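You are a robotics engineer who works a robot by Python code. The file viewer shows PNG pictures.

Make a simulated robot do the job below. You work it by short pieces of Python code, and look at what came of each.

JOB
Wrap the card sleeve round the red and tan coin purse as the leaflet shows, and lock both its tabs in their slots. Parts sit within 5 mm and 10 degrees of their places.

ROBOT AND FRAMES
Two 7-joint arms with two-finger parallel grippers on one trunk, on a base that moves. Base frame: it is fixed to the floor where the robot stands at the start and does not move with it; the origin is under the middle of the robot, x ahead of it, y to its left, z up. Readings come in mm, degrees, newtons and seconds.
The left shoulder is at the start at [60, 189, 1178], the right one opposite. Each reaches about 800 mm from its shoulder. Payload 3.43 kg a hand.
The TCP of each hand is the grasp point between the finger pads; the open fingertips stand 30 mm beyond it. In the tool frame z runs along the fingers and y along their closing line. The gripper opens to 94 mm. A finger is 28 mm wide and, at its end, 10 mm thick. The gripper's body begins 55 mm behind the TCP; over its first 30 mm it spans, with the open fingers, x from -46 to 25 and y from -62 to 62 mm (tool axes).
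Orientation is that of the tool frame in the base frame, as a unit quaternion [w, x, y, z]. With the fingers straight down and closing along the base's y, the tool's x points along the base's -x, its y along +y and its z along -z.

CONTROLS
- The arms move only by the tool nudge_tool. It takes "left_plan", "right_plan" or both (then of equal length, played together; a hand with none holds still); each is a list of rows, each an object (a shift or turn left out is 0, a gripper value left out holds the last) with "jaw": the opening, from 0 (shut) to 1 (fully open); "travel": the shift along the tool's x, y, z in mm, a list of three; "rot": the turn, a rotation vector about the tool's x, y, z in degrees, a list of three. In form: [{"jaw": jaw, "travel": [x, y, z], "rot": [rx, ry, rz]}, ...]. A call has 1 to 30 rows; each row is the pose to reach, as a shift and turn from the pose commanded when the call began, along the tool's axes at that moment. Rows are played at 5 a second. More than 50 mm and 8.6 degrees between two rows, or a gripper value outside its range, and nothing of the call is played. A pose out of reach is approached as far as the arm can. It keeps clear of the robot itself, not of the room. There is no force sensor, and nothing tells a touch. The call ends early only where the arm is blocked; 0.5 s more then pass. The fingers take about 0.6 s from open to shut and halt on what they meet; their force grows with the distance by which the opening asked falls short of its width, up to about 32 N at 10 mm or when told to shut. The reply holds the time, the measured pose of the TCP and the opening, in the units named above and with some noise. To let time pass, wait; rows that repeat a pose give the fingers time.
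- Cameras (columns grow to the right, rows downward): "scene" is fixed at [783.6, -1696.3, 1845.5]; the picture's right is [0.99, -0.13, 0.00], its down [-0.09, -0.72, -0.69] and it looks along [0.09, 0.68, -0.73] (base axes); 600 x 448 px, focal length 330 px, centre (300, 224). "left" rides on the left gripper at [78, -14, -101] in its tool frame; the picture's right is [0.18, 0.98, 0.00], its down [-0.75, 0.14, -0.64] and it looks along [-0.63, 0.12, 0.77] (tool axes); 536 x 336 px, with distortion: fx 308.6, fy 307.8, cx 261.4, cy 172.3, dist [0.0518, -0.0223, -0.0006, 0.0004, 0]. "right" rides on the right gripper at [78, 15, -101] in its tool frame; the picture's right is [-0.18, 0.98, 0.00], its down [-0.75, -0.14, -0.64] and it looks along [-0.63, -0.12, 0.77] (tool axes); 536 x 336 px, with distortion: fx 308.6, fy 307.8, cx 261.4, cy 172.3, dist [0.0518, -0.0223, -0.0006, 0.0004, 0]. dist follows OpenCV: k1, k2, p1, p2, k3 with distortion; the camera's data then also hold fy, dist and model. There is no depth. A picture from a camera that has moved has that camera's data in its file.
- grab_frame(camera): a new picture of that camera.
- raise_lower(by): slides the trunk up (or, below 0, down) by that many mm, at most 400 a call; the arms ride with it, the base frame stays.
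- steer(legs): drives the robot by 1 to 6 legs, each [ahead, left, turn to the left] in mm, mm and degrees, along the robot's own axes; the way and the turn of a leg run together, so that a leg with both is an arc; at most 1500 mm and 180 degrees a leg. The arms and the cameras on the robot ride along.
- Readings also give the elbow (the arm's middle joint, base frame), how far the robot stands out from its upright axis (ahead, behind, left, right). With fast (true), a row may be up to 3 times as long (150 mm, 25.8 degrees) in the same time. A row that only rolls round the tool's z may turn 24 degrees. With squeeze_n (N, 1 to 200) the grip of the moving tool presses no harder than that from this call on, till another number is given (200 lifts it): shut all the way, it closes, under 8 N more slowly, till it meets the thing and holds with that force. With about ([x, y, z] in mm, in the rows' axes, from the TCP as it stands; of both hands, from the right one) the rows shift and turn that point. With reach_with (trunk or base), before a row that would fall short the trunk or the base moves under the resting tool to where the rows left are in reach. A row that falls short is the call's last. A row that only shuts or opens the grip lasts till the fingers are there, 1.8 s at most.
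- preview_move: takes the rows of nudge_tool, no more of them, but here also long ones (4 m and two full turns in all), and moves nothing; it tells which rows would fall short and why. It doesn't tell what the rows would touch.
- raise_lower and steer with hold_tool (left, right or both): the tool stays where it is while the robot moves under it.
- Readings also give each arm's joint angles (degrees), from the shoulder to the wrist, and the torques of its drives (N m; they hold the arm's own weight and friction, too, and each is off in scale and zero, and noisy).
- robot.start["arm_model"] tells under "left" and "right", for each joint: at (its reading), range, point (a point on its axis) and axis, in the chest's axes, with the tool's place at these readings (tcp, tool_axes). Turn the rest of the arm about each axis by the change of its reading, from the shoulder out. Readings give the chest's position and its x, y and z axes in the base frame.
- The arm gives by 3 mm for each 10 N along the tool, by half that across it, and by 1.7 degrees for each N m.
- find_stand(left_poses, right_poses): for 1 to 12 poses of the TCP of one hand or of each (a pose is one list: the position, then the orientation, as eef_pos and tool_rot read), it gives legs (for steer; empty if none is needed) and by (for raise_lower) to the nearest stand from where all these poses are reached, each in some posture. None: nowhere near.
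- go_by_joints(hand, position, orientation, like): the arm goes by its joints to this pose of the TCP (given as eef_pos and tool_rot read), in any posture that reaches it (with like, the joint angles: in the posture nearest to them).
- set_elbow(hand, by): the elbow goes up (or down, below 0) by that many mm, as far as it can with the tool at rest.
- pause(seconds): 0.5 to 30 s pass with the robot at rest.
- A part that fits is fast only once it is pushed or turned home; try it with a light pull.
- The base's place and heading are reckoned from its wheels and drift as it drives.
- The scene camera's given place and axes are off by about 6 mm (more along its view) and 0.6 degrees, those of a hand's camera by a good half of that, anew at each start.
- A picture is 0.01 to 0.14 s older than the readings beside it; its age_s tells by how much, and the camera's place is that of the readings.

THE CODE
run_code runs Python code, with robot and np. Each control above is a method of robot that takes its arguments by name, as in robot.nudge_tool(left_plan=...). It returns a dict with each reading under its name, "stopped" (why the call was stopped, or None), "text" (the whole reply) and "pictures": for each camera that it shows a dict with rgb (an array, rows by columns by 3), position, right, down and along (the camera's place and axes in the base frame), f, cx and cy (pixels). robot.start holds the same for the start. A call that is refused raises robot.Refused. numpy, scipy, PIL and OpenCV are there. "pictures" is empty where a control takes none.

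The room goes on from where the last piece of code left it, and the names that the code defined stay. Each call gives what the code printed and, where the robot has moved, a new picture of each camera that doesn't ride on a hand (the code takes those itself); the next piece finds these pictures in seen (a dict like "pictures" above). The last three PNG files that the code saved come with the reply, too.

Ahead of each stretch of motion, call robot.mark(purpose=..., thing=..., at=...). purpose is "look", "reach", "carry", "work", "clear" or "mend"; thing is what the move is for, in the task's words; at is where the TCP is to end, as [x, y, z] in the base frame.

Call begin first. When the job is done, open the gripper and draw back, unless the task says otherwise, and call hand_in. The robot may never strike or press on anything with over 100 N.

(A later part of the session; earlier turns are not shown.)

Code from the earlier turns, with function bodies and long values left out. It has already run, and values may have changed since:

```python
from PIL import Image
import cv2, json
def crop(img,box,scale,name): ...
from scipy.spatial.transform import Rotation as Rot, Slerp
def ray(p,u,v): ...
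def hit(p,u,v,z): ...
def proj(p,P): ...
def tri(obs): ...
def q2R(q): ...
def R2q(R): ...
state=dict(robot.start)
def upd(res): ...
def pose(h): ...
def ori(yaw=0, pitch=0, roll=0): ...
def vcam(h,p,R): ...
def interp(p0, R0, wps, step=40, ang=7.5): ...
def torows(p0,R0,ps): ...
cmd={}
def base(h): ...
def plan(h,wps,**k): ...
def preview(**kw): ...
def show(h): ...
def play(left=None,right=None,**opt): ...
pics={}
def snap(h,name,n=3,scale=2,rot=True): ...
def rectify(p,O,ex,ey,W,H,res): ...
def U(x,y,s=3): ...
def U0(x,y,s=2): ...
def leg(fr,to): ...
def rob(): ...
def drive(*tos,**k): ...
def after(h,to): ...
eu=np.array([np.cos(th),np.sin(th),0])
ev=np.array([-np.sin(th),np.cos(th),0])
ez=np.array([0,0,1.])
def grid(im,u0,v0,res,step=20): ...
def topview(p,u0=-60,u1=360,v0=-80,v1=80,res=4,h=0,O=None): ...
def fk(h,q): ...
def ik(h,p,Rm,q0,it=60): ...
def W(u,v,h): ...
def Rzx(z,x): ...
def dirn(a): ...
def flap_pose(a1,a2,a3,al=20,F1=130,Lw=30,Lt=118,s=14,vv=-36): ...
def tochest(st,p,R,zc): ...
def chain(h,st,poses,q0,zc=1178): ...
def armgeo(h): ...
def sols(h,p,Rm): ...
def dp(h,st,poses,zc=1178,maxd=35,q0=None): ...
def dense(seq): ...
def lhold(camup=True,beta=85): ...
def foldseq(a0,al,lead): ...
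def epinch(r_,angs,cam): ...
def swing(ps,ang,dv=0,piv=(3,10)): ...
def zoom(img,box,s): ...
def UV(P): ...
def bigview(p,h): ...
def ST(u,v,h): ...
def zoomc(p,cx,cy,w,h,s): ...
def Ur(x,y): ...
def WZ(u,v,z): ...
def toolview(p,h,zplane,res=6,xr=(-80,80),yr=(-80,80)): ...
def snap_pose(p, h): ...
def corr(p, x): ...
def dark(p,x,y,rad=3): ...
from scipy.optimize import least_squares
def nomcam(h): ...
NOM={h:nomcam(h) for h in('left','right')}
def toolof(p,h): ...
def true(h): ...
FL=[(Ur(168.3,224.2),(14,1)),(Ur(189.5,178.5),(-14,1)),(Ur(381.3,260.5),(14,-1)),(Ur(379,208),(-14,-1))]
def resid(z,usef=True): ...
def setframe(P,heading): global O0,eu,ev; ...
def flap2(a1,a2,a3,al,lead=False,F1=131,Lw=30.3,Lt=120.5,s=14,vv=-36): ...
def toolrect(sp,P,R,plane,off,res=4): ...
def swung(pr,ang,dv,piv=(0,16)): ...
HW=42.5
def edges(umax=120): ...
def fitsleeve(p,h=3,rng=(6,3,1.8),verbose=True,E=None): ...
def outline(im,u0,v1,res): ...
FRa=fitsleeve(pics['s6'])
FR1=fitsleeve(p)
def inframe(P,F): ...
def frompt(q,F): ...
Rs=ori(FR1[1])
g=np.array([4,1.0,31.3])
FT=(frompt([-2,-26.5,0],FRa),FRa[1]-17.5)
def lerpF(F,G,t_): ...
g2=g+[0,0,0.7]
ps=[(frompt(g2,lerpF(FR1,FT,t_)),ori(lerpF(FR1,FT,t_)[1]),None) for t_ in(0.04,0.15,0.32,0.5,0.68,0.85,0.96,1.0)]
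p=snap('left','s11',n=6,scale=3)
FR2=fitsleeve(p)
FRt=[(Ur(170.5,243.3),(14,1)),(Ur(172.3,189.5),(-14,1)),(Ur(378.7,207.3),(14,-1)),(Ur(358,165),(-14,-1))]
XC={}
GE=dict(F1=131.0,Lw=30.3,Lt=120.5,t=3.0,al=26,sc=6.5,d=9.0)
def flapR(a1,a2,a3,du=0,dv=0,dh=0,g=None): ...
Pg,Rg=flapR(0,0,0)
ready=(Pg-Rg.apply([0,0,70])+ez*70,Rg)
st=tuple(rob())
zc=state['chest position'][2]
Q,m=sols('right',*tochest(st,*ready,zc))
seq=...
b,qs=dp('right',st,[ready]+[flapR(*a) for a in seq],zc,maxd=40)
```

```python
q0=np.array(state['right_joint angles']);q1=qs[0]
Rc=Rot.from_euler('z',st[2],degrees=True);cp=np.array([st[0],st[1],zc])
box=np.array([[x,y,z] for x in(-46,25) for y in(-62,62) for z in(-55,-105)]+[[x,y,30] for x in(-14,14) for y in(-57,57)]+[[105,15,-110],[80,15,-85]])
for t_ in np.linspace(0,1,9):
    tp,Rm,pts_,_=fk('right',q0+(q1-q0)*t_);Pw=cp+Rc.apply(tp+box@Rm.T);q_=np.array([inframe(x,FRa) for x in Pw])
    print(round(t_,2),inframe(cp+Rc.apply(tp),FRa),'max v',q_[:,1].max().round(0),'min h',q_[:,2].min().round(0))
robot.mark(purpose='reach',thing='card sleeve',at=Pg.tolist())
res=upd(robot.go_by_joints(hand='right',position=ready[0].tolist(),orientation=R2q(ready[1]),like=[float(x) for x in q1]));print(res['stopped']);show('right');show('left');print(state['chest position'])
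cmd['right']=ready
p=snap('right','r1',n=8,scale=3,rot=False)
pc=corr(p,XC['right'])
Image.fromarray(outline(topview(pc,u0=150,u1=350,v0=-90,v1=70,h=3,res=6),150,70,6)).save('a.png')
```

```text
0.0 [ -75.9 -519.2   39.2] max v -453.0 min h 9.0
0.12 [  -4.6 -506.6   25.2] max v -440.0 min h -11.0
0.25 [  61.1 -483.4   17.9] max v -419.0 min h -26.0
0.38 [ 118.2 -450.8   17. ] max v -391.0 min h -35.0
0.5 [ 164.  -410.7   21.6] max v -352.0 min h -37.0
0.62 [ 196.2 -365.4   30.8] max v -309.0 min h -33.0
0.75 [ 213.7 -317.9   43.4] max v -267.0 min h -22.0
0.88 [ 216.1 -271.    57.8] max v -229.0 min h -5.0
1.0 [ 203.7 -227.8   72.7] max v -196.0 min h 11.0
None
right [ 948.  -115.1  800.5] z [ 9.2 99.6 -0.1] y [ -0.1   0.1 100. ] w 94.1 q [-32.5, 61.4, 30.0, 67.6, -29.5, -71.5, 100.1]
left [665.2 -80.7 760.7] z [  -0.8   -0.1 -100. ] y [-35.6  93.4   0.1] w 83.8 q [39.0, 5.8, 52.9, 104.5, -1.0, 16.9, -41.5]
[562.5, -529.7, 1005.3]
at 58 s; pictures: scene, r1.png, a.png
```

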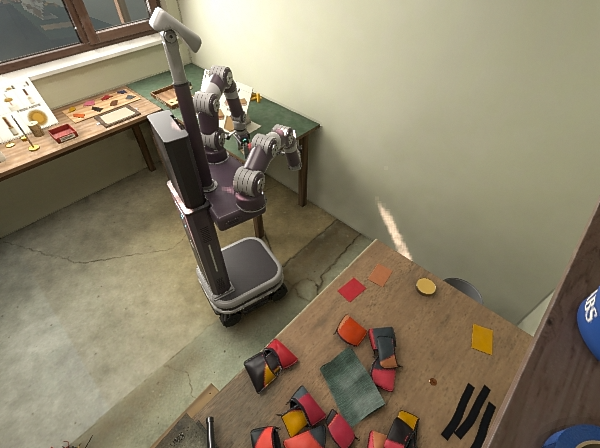

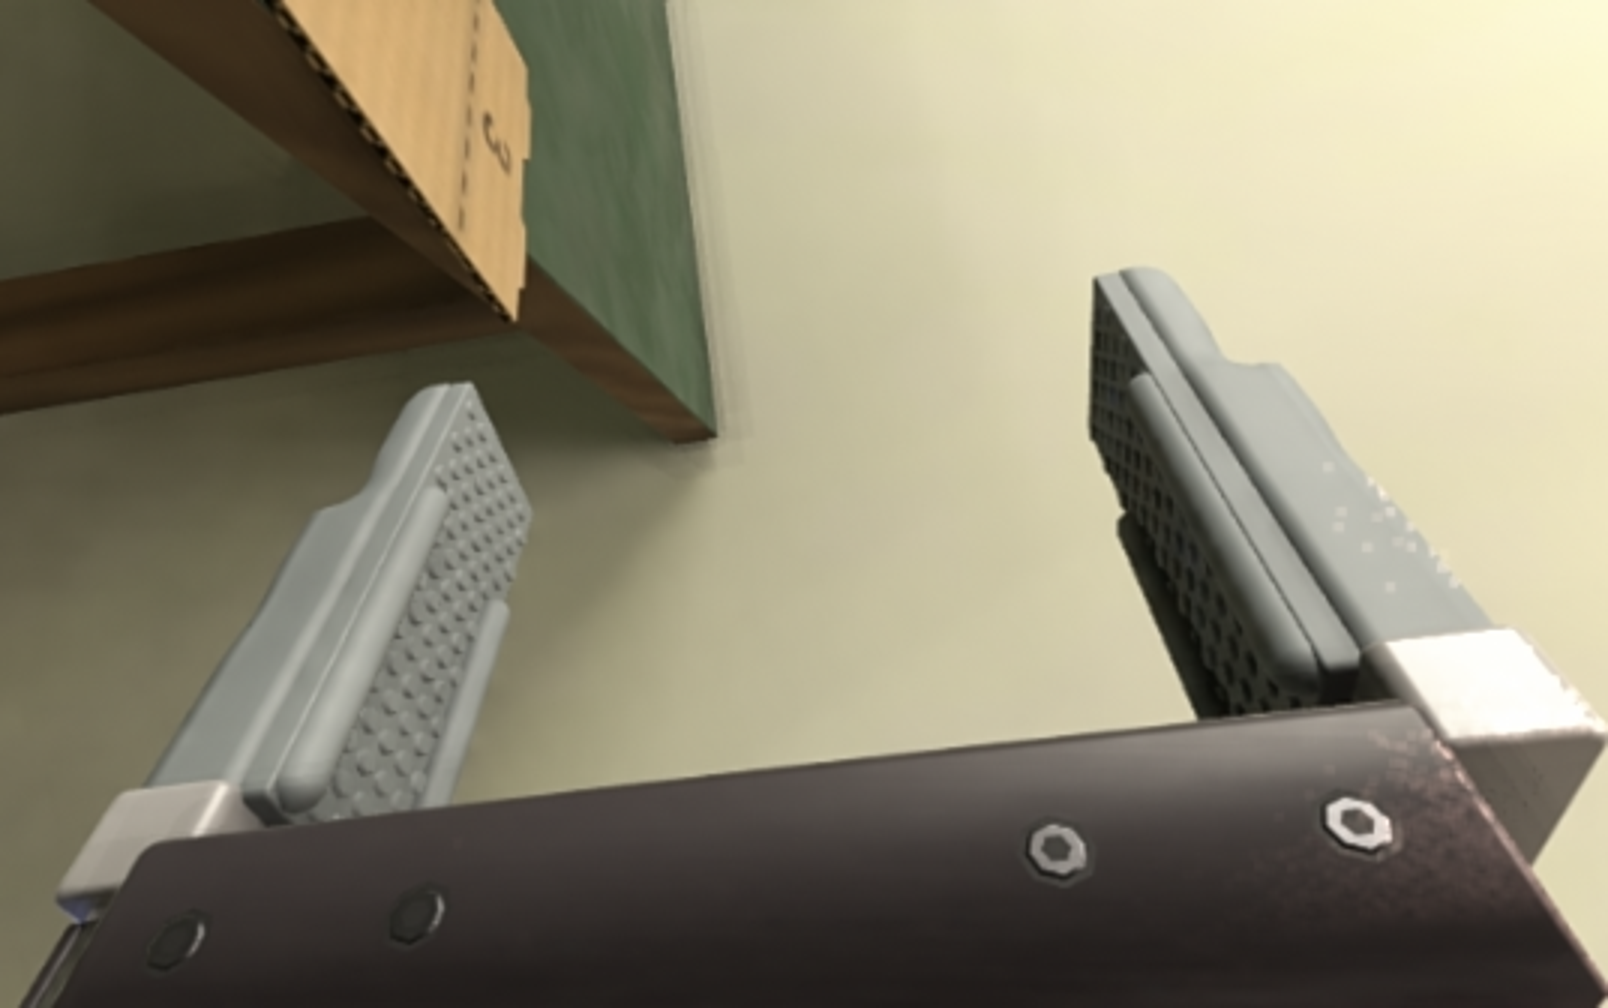

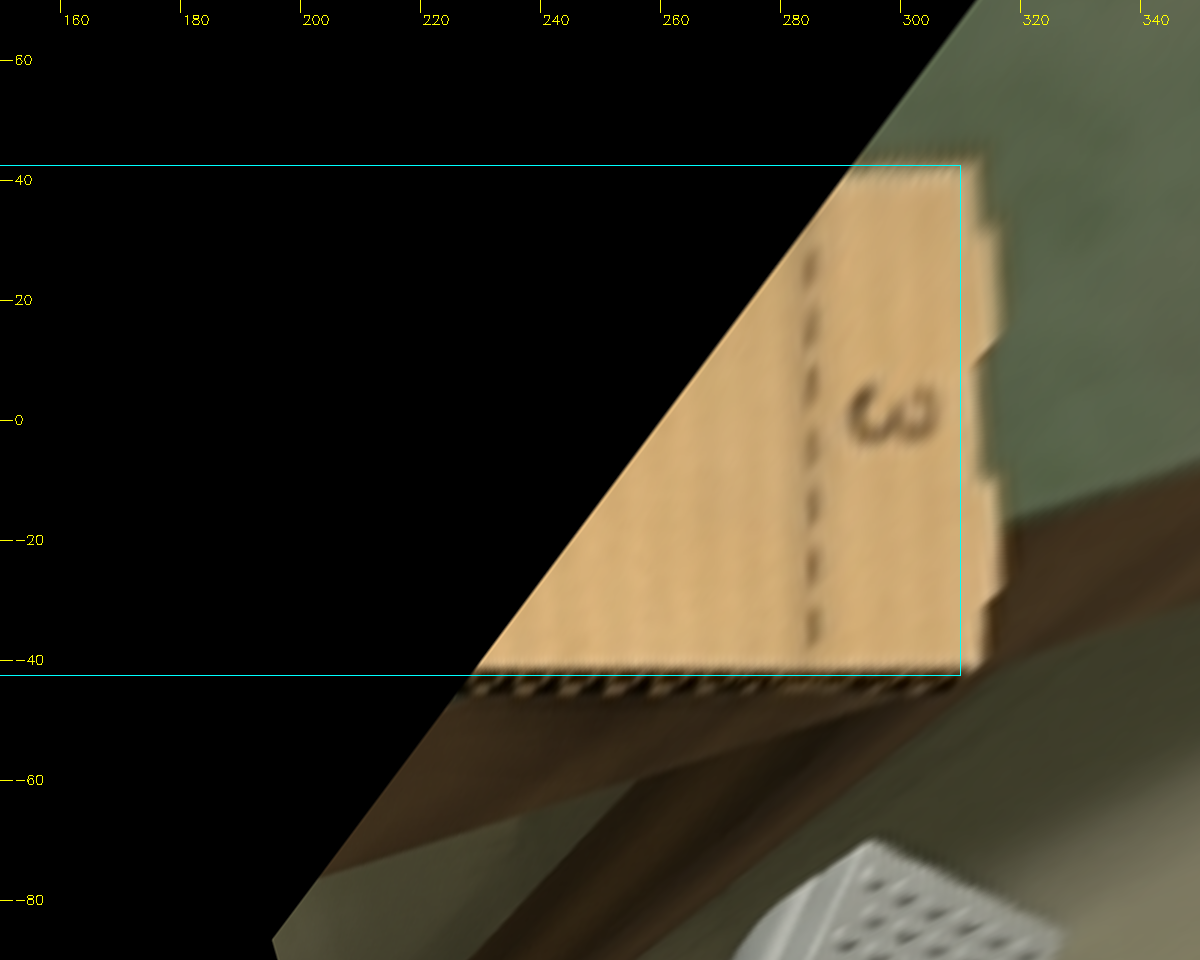

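```python
FS=(frompt([3.0,1.2,0],FR2),FR2[1])   # sleeve frame in true (tool) coordinates
setframe(*FS);GE['Lt']=121.0
Pg,Rg=flapR(0,0,0);zt=Rg.apply([0,0,1])
Rs=ori(FR2[1]);Pl=cmd['left'][0]
Lp=lambda u,v,h,j:(frompt([u,v,h],FR2),Rs,j)
Lrows=[(Pl,Rs,1.0),(Pl+ez*1,Rs,1.0),Lp(2,1,42,1.0),Lp(-5,4,45,32/94),Lp(-9.5,11,45,32/94),Lp(-9.5,16.5,43,32/94),Lp(-9.5,16.5,38,32/94),Lp(-9.5,16.5,34.5,32/94),Lp(-9.5,16.5,31.5,32/94)]
Rrows=interp(*cmd['right'],[(Pg-zt*55+ez*30,Rg,24/94,3),(Pg-zt*40+ez*5,Rg,24/94,2),(Pg-zt*28,Rg,24/94,2),(Pg-zt*16,Rg,24/94,2)])
print(len(Lrows),len(Rrows))
robot.mark(purpose='reach',thing='card sleeve',at=Pg.tolist())
play(left=Lrows,right=Rrows,squeeze_n=200)
p=snap('left','s12',n=6,scale=3);setframe(*FR2);FR3=fitsleeve(p);print(UV(toolof(p,'left')[0]),UV(pose('left')[0]));setframe(*FS)
p=snap('right','r2',n=8,scale=3,rot=False);pc=corr(p,XC['right']);print(UV(toolof(p,'right')[0]),UV(cmd['right'][0]))
```

```text
9 9
left [646.7 -70.6 762.5] z [   0.2   -0.2 -100. ] y [-34.8  93.7  -0.2] w 32.0 q [43.4, 5.8, 52.4, 104.6, 0.3, 17.1, -47.6]
   err [-0.5  1.1  1. ] [-0.1 -0.1 -0.3]
right [954.5 -58.6 731. ] z [ 8.9 99.6 -0.1] y [ -0.1   0.1 100. ] w 23.6 q [-35.4, 86.6, 17.3, 43.7, -29.0, -60.9, 105.0]
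   err [-1.2 -0.5 -0.5] [-0.1 -0.1  0.2]
sleeve [662.3 -83.4 730. ] 20.71 n 91 med res 0.06
[-10.3  17.9  33.5] [-10.1  17.5  32.5]
[280.2 -81.4   1.6] [280.9 -80.9   1.5]
at 60 s; pictures: scene, s12.png, r2.png
```

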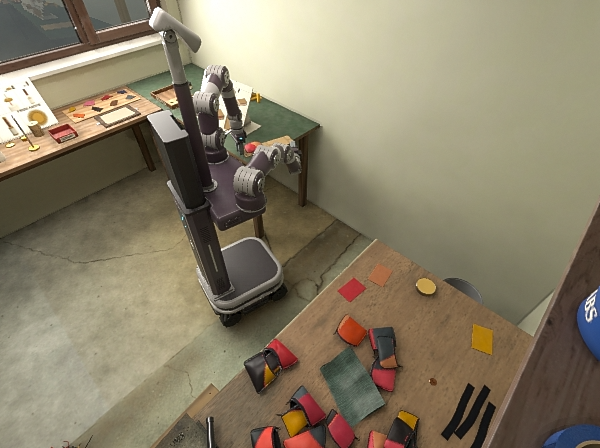

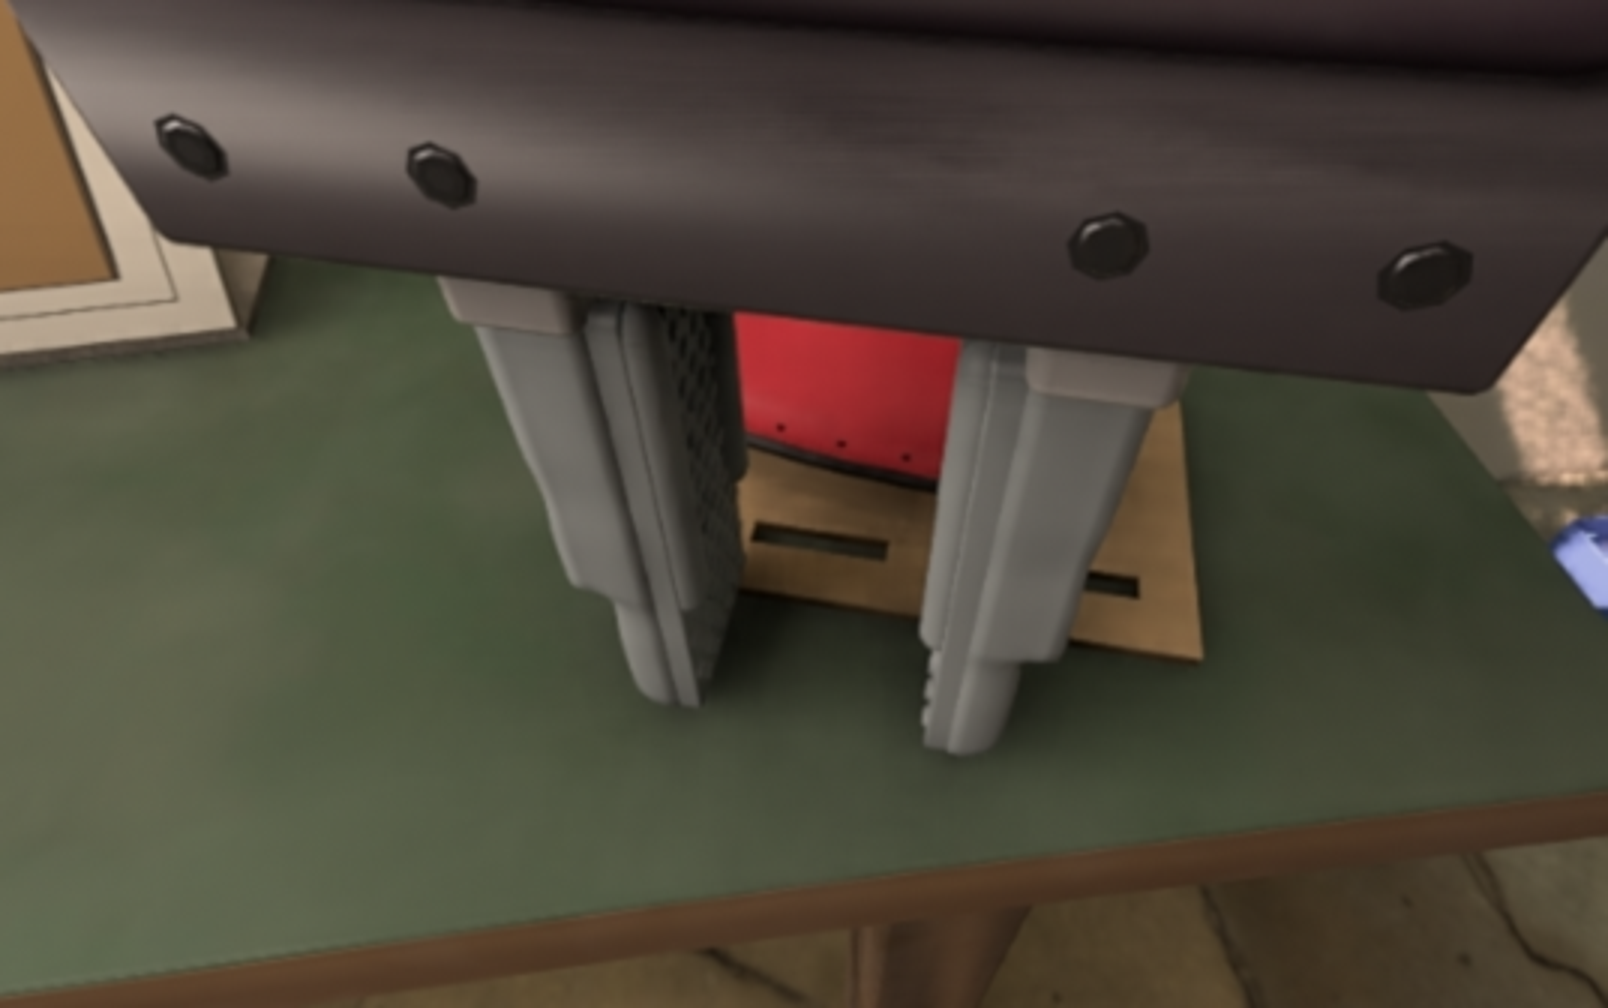

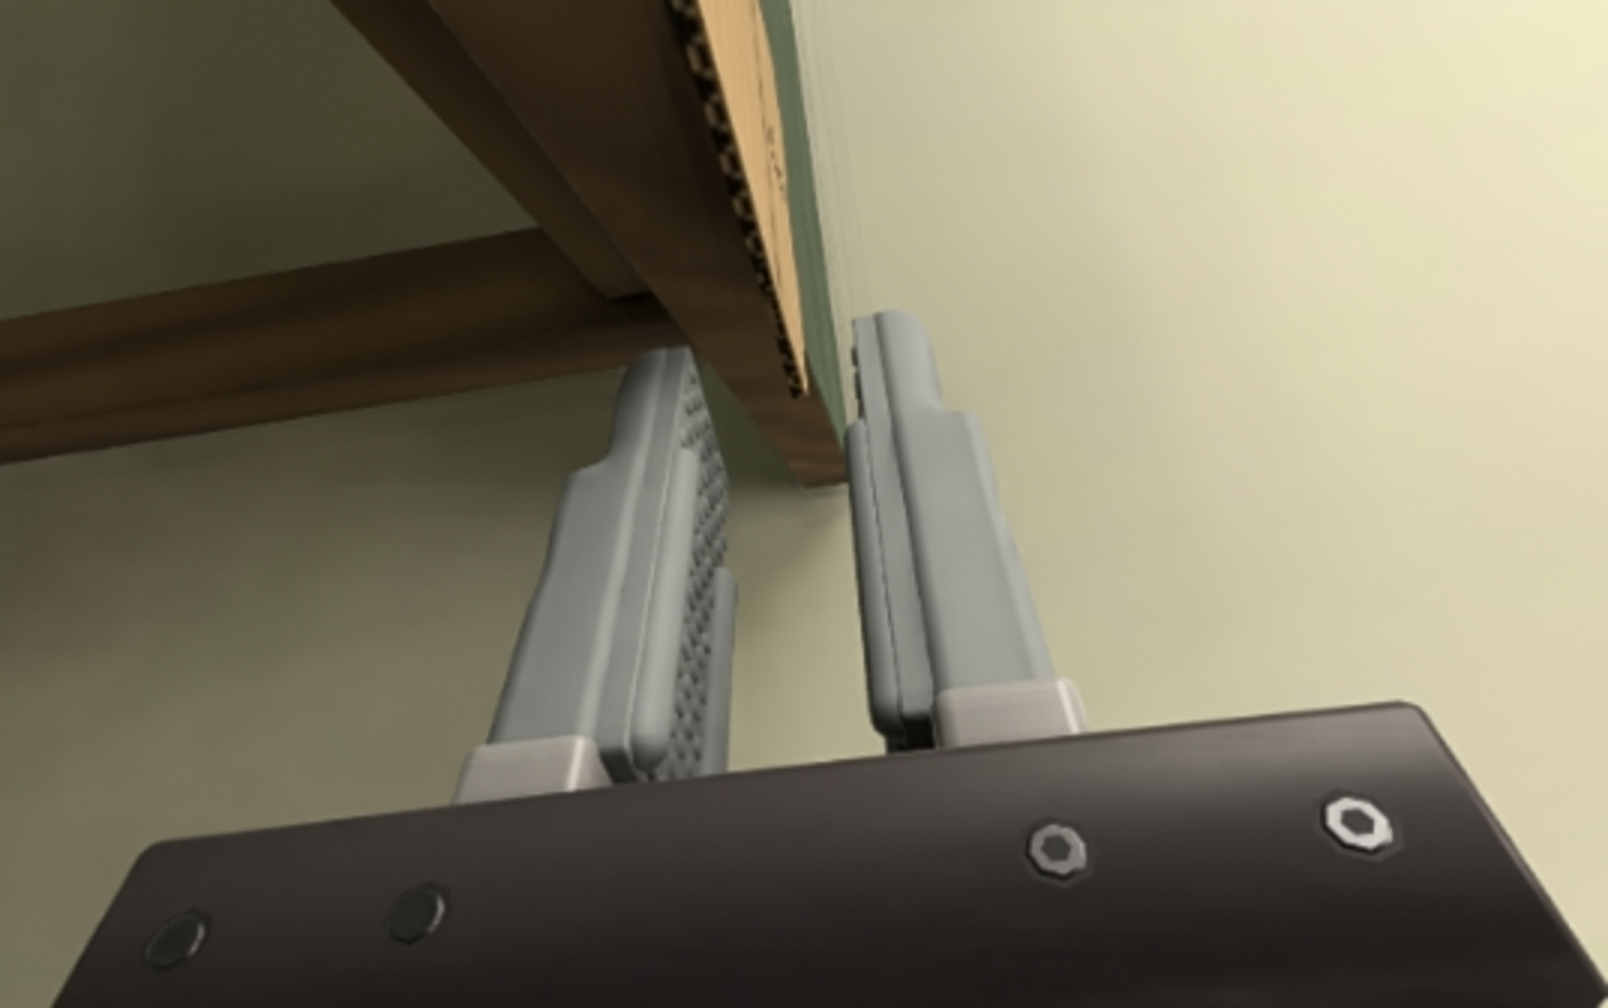

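```python
def zoomraw(p,cx,cy,w,h,s,pts=None,lines=None):
    x0=int(cx-w/2);y0=int(cy-h/2);z=zoom(p['rgb'],(x0,y0,x0+w,y0+h),s).copy()
    for x in range((x0//10+1)*10,x0+w,10):
        X=int((x-x0+0.5)*s);cv2.line(z,(X,0),(X,10),(255,255,0),1);cv2.putText(z,str(x),(X+2,22),0,0.4,(255,255,0),1)
    for y in range((y0//10+1)*10,y0+h,10):
        Y=int((y-y0+0.5)*s);cv2.line(z,(0,Y),(10,Y),(255,255,0),1);cv2.putText(z,str(y),(12,Y+4),0,0.4,(255,255,0),1)
    for ln in (lines or []):
        q_=np.vstack([np.linspace(ln[i],ln[i+1],6) for i in range(len(ln)-1)])
        px=((proj(p,q_)-[x0,y0]+0.5)*s*16).astype(np.int32);cv2.polylines(z,[px],False,(0,255,255),1,cv2.LINE_AA,4)
    return z
c1=corr(pics['r1'],XC['right']);c2=corr(pics['r2'],XC['right'])
F3=282.3
lines=[[W(240,-HW,3),W(F3+28.3,-HW,3),W(F3+28.3,HW,3),W(240,HW,3)],[W(F3,-HW,3),W(F3,HW,3)],[W(240,-HW,0),W(F3+28.3,-HW,0)]]
Image.fromarray(np.hstack([zoomraw(c1,150,65,80,110,9,lines=lines),zoomraw(c2,250,85,80,110,9,lines=lines)])).save('a.png')
```

```text
at 60 s; pictures: a.png
```

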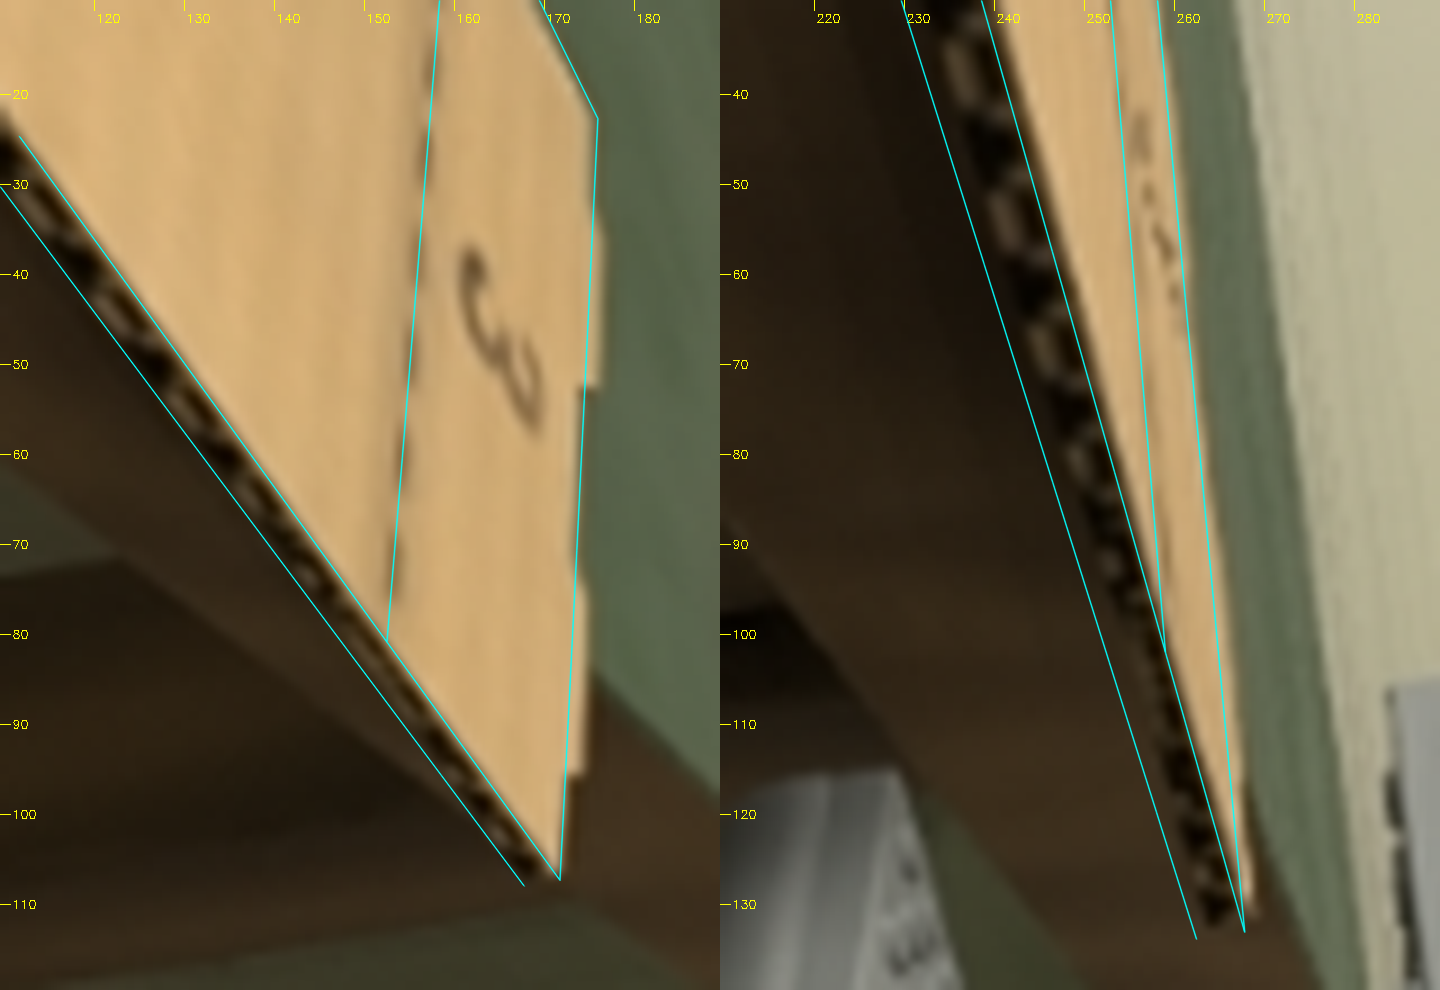

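```python
Pg2=Pg-eu*0.4+ez*0.3
robot.mark(purpose='reach',thing='card sleeve',at=Pg2.tolist())
play(right=plan('right',[(Pg2,Rg,18/94,3)]))
p=snap('right','r3',n=4,scale=3,rot=False);print(UV(toolof(p,'right')[0]),UV(pose('right')[0]),UV(Pg2))
play(right=[(Pg2,Rg,0.0)])
p=snap('right','r4',n=4,scale=3,rot=False);print(UV(toolof(p,'right')[0]),UV(pose('right')[0]))
Image.fromarray(np.hstack([zoomraw(corr(pics[k],XC['right']),255,115,80,110,9,lines=lines) for k in('r3','r4')])).save('a.png')
```

```text
right [955.9 -42.8 732.4] z [ 8.8 99.6 -0.4] y [ -0.3   0.4 100. ] w 17.9 q [-36.2, 90.8, 13.4, 39.1, -29.5, -57.0, 107.0]
   err [-1.  -0.5  0.6] [-0.3 -0.2  0.3]
[288.4 -65.7   2.8] [286.5 -66.6   2.4] [287.6 -66.5   1.8]
right [955.9 -43.2 732.2] z [ 8.8 99.6 -0.4] y [ -0.3   0.4 100. ] w 1.9 q [-36.1, 90.7, 13.5, 39.3, -29.5, -56.9, 107.0]
   err [-1.  -0.9  0.4] [-0.3 -0.2  0.3]
[288.3 -66.1   2.6] [286.3 -67.    2.2]
at 62 s; pictures: scene, r3.png, r4.png, a.png
```

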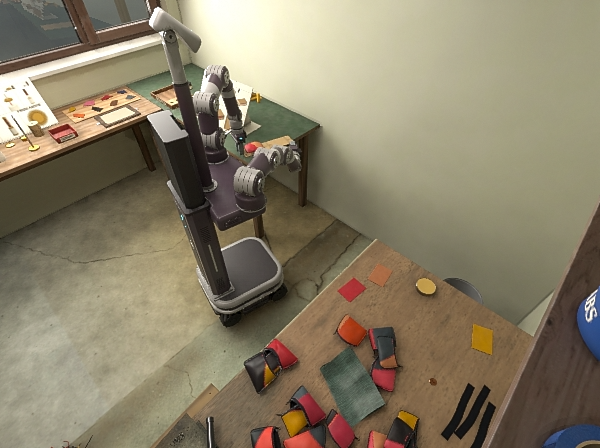

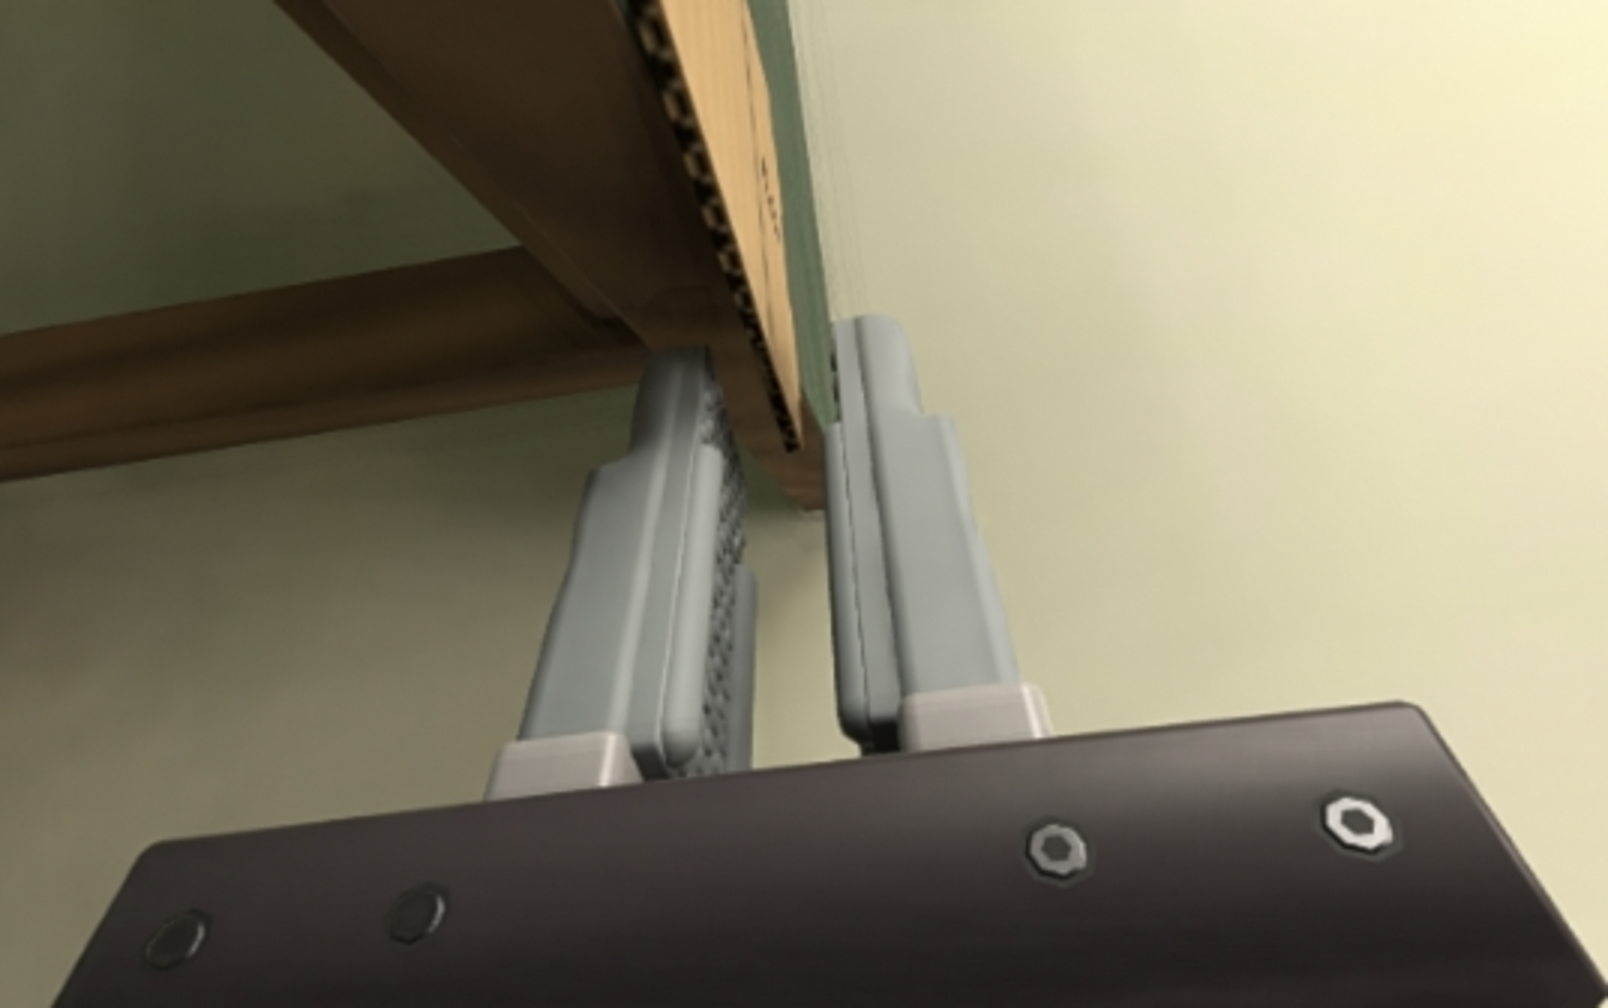

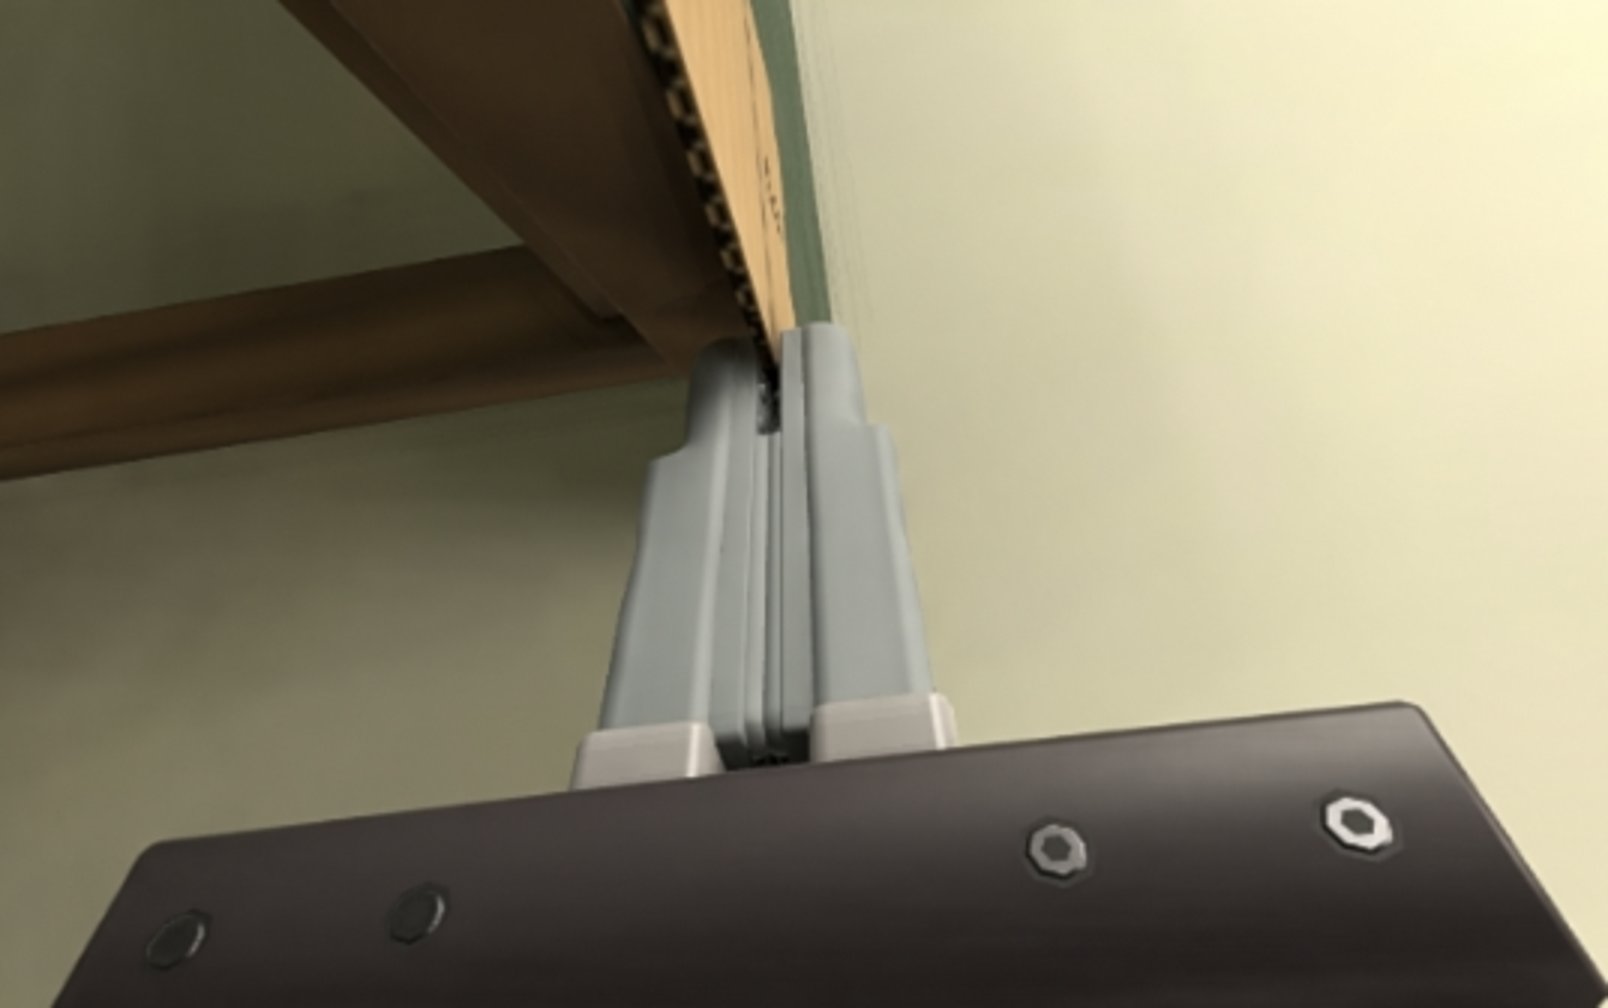

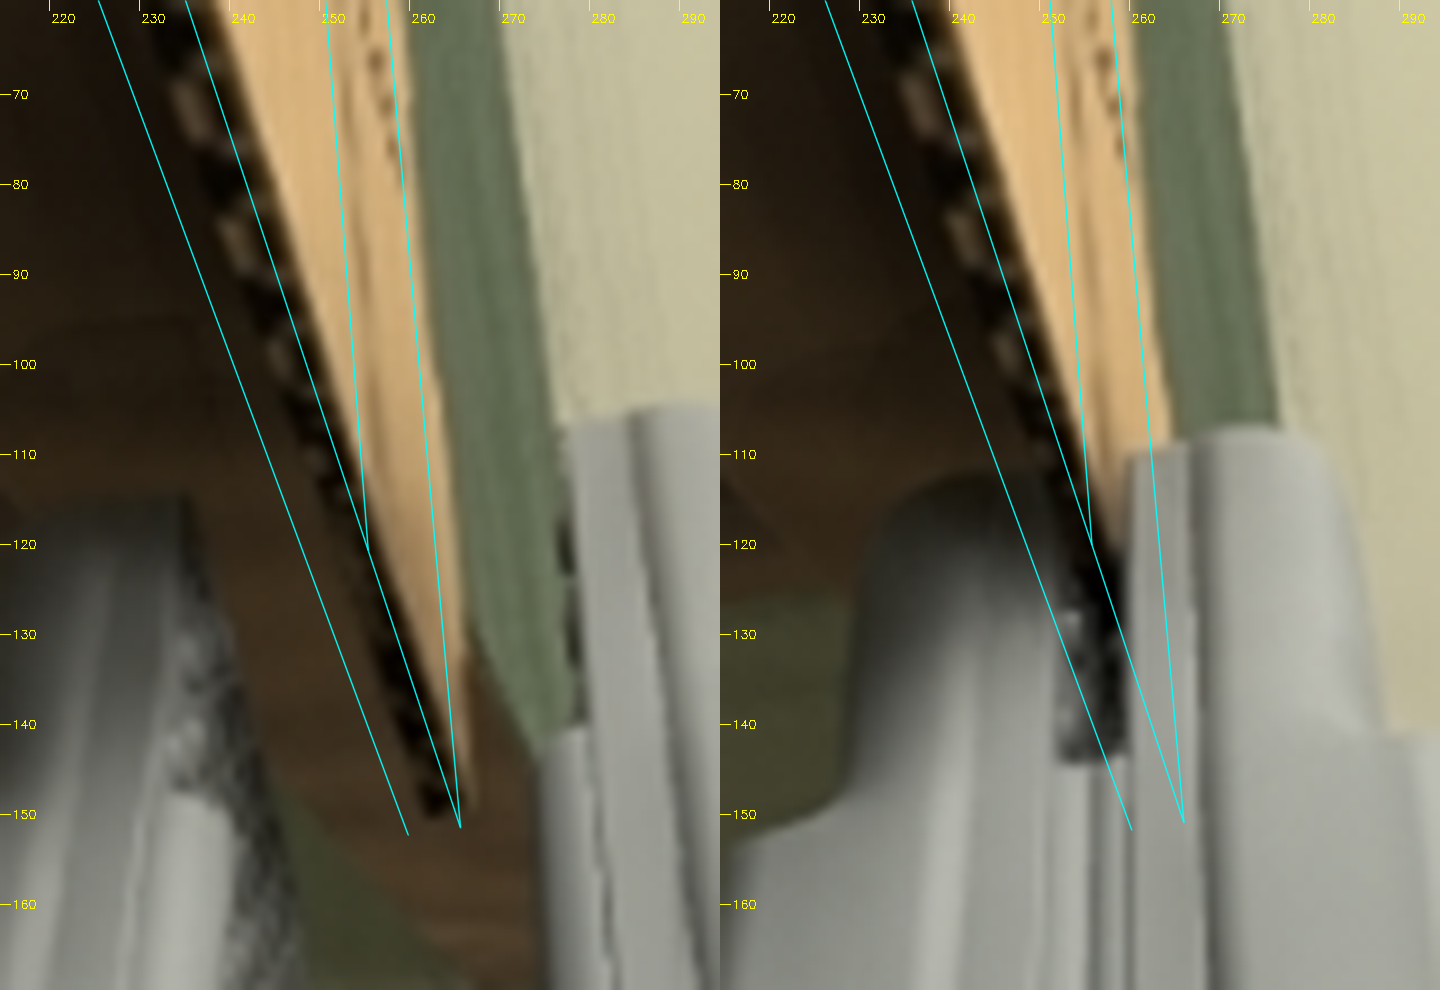

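```python
GE['sc']=6.1;GE['t']=3.0
def FP(a1,a2,a3,du=0,dv=0,dh=0):
    P,R=flapR(a1,a2,a3,du,dv,dh);return P+0.3*dirn(a1+a2+a3+90),R
print(FP(0,0,0)[0]-Pg2)
def boxpts(lo,hi,n=5):
    g_=[np.linspace(a,b,max(2,int((b-a)/n)+1)) for a,b in zip(lo,hi)];return np.stack(np.meshgrid(*g_),-1).reshape(-1,3)
def bdist(P,lo,hi): return np.linalg.norm(np.maximum(np.maximum(np.array(lo)-P,P-np.array(hi)),0),axis=1)
Lb=[((-25,-57,-105),(25,57,-55)),((-46,-20,-105),(-25,20,-62)),((-38,-38,-220),(38,38,-105)),((-14,-31,-55),(14,31,30))]
Rp_=np.vstack([boxpts((-14,-11,3),(14,11,30),4),boxpts((-14,-16,-55),(14,16,3),5),boxpts((-25,-57,-105),(25,57,-55),10),boxpts((-46,-20,-105),(-25,20,-62),10),boxpts((65,-5,-130),(105,35,-85),10)])
PL,RL=true('left')
def chainpts(a1,a2,a3):
    out=[];c=W(131,0,3)
    for L_,a in((30.3,a1),(121,a1+a2),(32,a1+a2+a3)):
        for s_ in np.linspace(0,L_,12):
            for v in(-42.5,-20,0,20,42.5): out.append(c+s_*dirn(a)-3*dirn(a+90)+ev*v)
        c=c+L_*dirn(a)
    return np.array(out)
def clear(a):
    P,R=FP(*a);rp=P+R.apply(Rp_);cp_=chainpts(*a)
    f=lambda X:min(bdist(RL.inv().apply(X-PL),*b).min() for b in Lb)
    q_=np.array([inframe(x,FRa) for x in rp]);tb=bdist(q_,(-42,-138,-30),(560,900,0)).min()
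    return round(f(cp_)),round(f(rp)),round(tb,1)
for a1 in(90,80,70,60,50):
    print(a1,[(top,clear((a1,top-a1,90))[:2]) for top in range(125,181,8) if top-a1<=95])
print([(top,clear((70,top-70,0))) for top in(110,120,125,130)])
print([(a,clear((a,0,0))[2]) for a in(0,10,30,60,90)],clear((90,90,90)),clear((60,70,0)))
```

```text
[-0.  0.  0.]
90 [(125, (0, 18)), (133, (0, 8)), (141, (0, 2)), (149, (0, 0)), (157, (3, 5)), (165, (2, 19)), (173, (3, 19))]
80 [(125, (6, 23)), (133, (0, 12)), (141, (0, 5)), (149, (0, 2)), (157, (8, 6)), (165, (7, 20)), (173, (8, 19))]
70 [(125, (11, 28)), (133, (0, 17)), (141, (1, 8)), (149, (2, 7)), (157, (13, 9)), (165, (12, 22))]
60 [(125, (16, 33)), (133, (5, 21)), (141, (6, 12)), (149, (7, 12))]
50 [(125, (20, 37)), (133, (9, 26)), (141, (11, 17))]
[(110, (67, 60, np.float64(20.5))), (120, (42, 40, np.float64(18.1))), (125, (30, 32, np.float64(17.5))), (130, (17, 25, np.float64(17.3)))]
[(0, np.float64(7.0)), (10, np.float64(19.5)), (30, np.float64(29.3)), (60, np.float64(33.3)), (90, np.float64(29.6))] (6, 19, np.float64(2.3)) (20, 29, np.float64(18.1))
at 62 s; pictures: none, as the robot has not moved
```

```python
ph1=[(1.5,1,0),(4,4,0),(9,7,0),(16,8,0)]+[(a,8,0) for a in np.linspace(16,86,10)[1:]]+[(90,8,0)]
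ph2=[(84,20,0),(76,34,0),(67,49,0),(57,65,0),(48,80,0)]+[(48-3*t_,80+8*t_,88*t_) for t_ in np.linspace(0,1,13)[1:]]
ph3=[(50,89,88),(56,89,88),(63,89,88),(70,88,88),(77,87,89),(82,87,90),(85,87,91)]
mk=lambda L_:[(*FP(*a),None) for a in L_]
allp=ph1[1::2]+ph2[::2]+ph3[::2]+[(90,90,90)];print(len(allp))
preview(right=mk(allp))
robot.mark(purpose='work',thing='card sleeve',at=FP(90,8,0)[0].tolist())
play(right=mk(ph1));show('left')
p=snap('left','s13',n=4,scale=3);setframe(*FR3);fitsleeve(p);setframe(*FS)
p=snap('right','r5',n=4,scale=3,rot=False)
Image.fromarray(zoom(snap('scene','sc7',n=6)['rgb'],(215,90,335,190),9)).save('a.png')
Image.fromarray(np.vstack([np.array(Image.open('s13.png').resize((1072,672))),np.array(Image.open('r5.png').resize((1072,672)))])).save('b.png')
```

```text
21
right hand would fall short: row 14, 15, 16, 17, 18, 19, 20, 21 (row 14: joint 7 at its end (1 is at the shoulder); short by 1.0 mm and 97.0 degrees; another posture of the arm reaches the last pose; with reach_with the robot looks for a place from which the rows are in reach)
right [ 794.7 -103.6  889. ] z [-37.5  82.2  42.8] y [-92.6 -35.  -14.1] w 1.5 q [-42.1, 59.0, 40.4, 53.7, -42.4, -96.3, 10.8]
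   err [-0.3 -0.3  0.5] [-0.3 -0.2 -0. ]
left [647.  -70.4 762.5] z [   0.2   -0.2 -100. ] y [-35.2  93.6  -0.2] w 32.0 q [43.4, 5.8, 52.4, 104.6, 0.4, 17.1, -47.5]
sleeve [662.3 -83.4 730. ] 20.28 n 93 med res 0.05
at 65 s; pictures: scene, sc7.png, a.png, b.png
```

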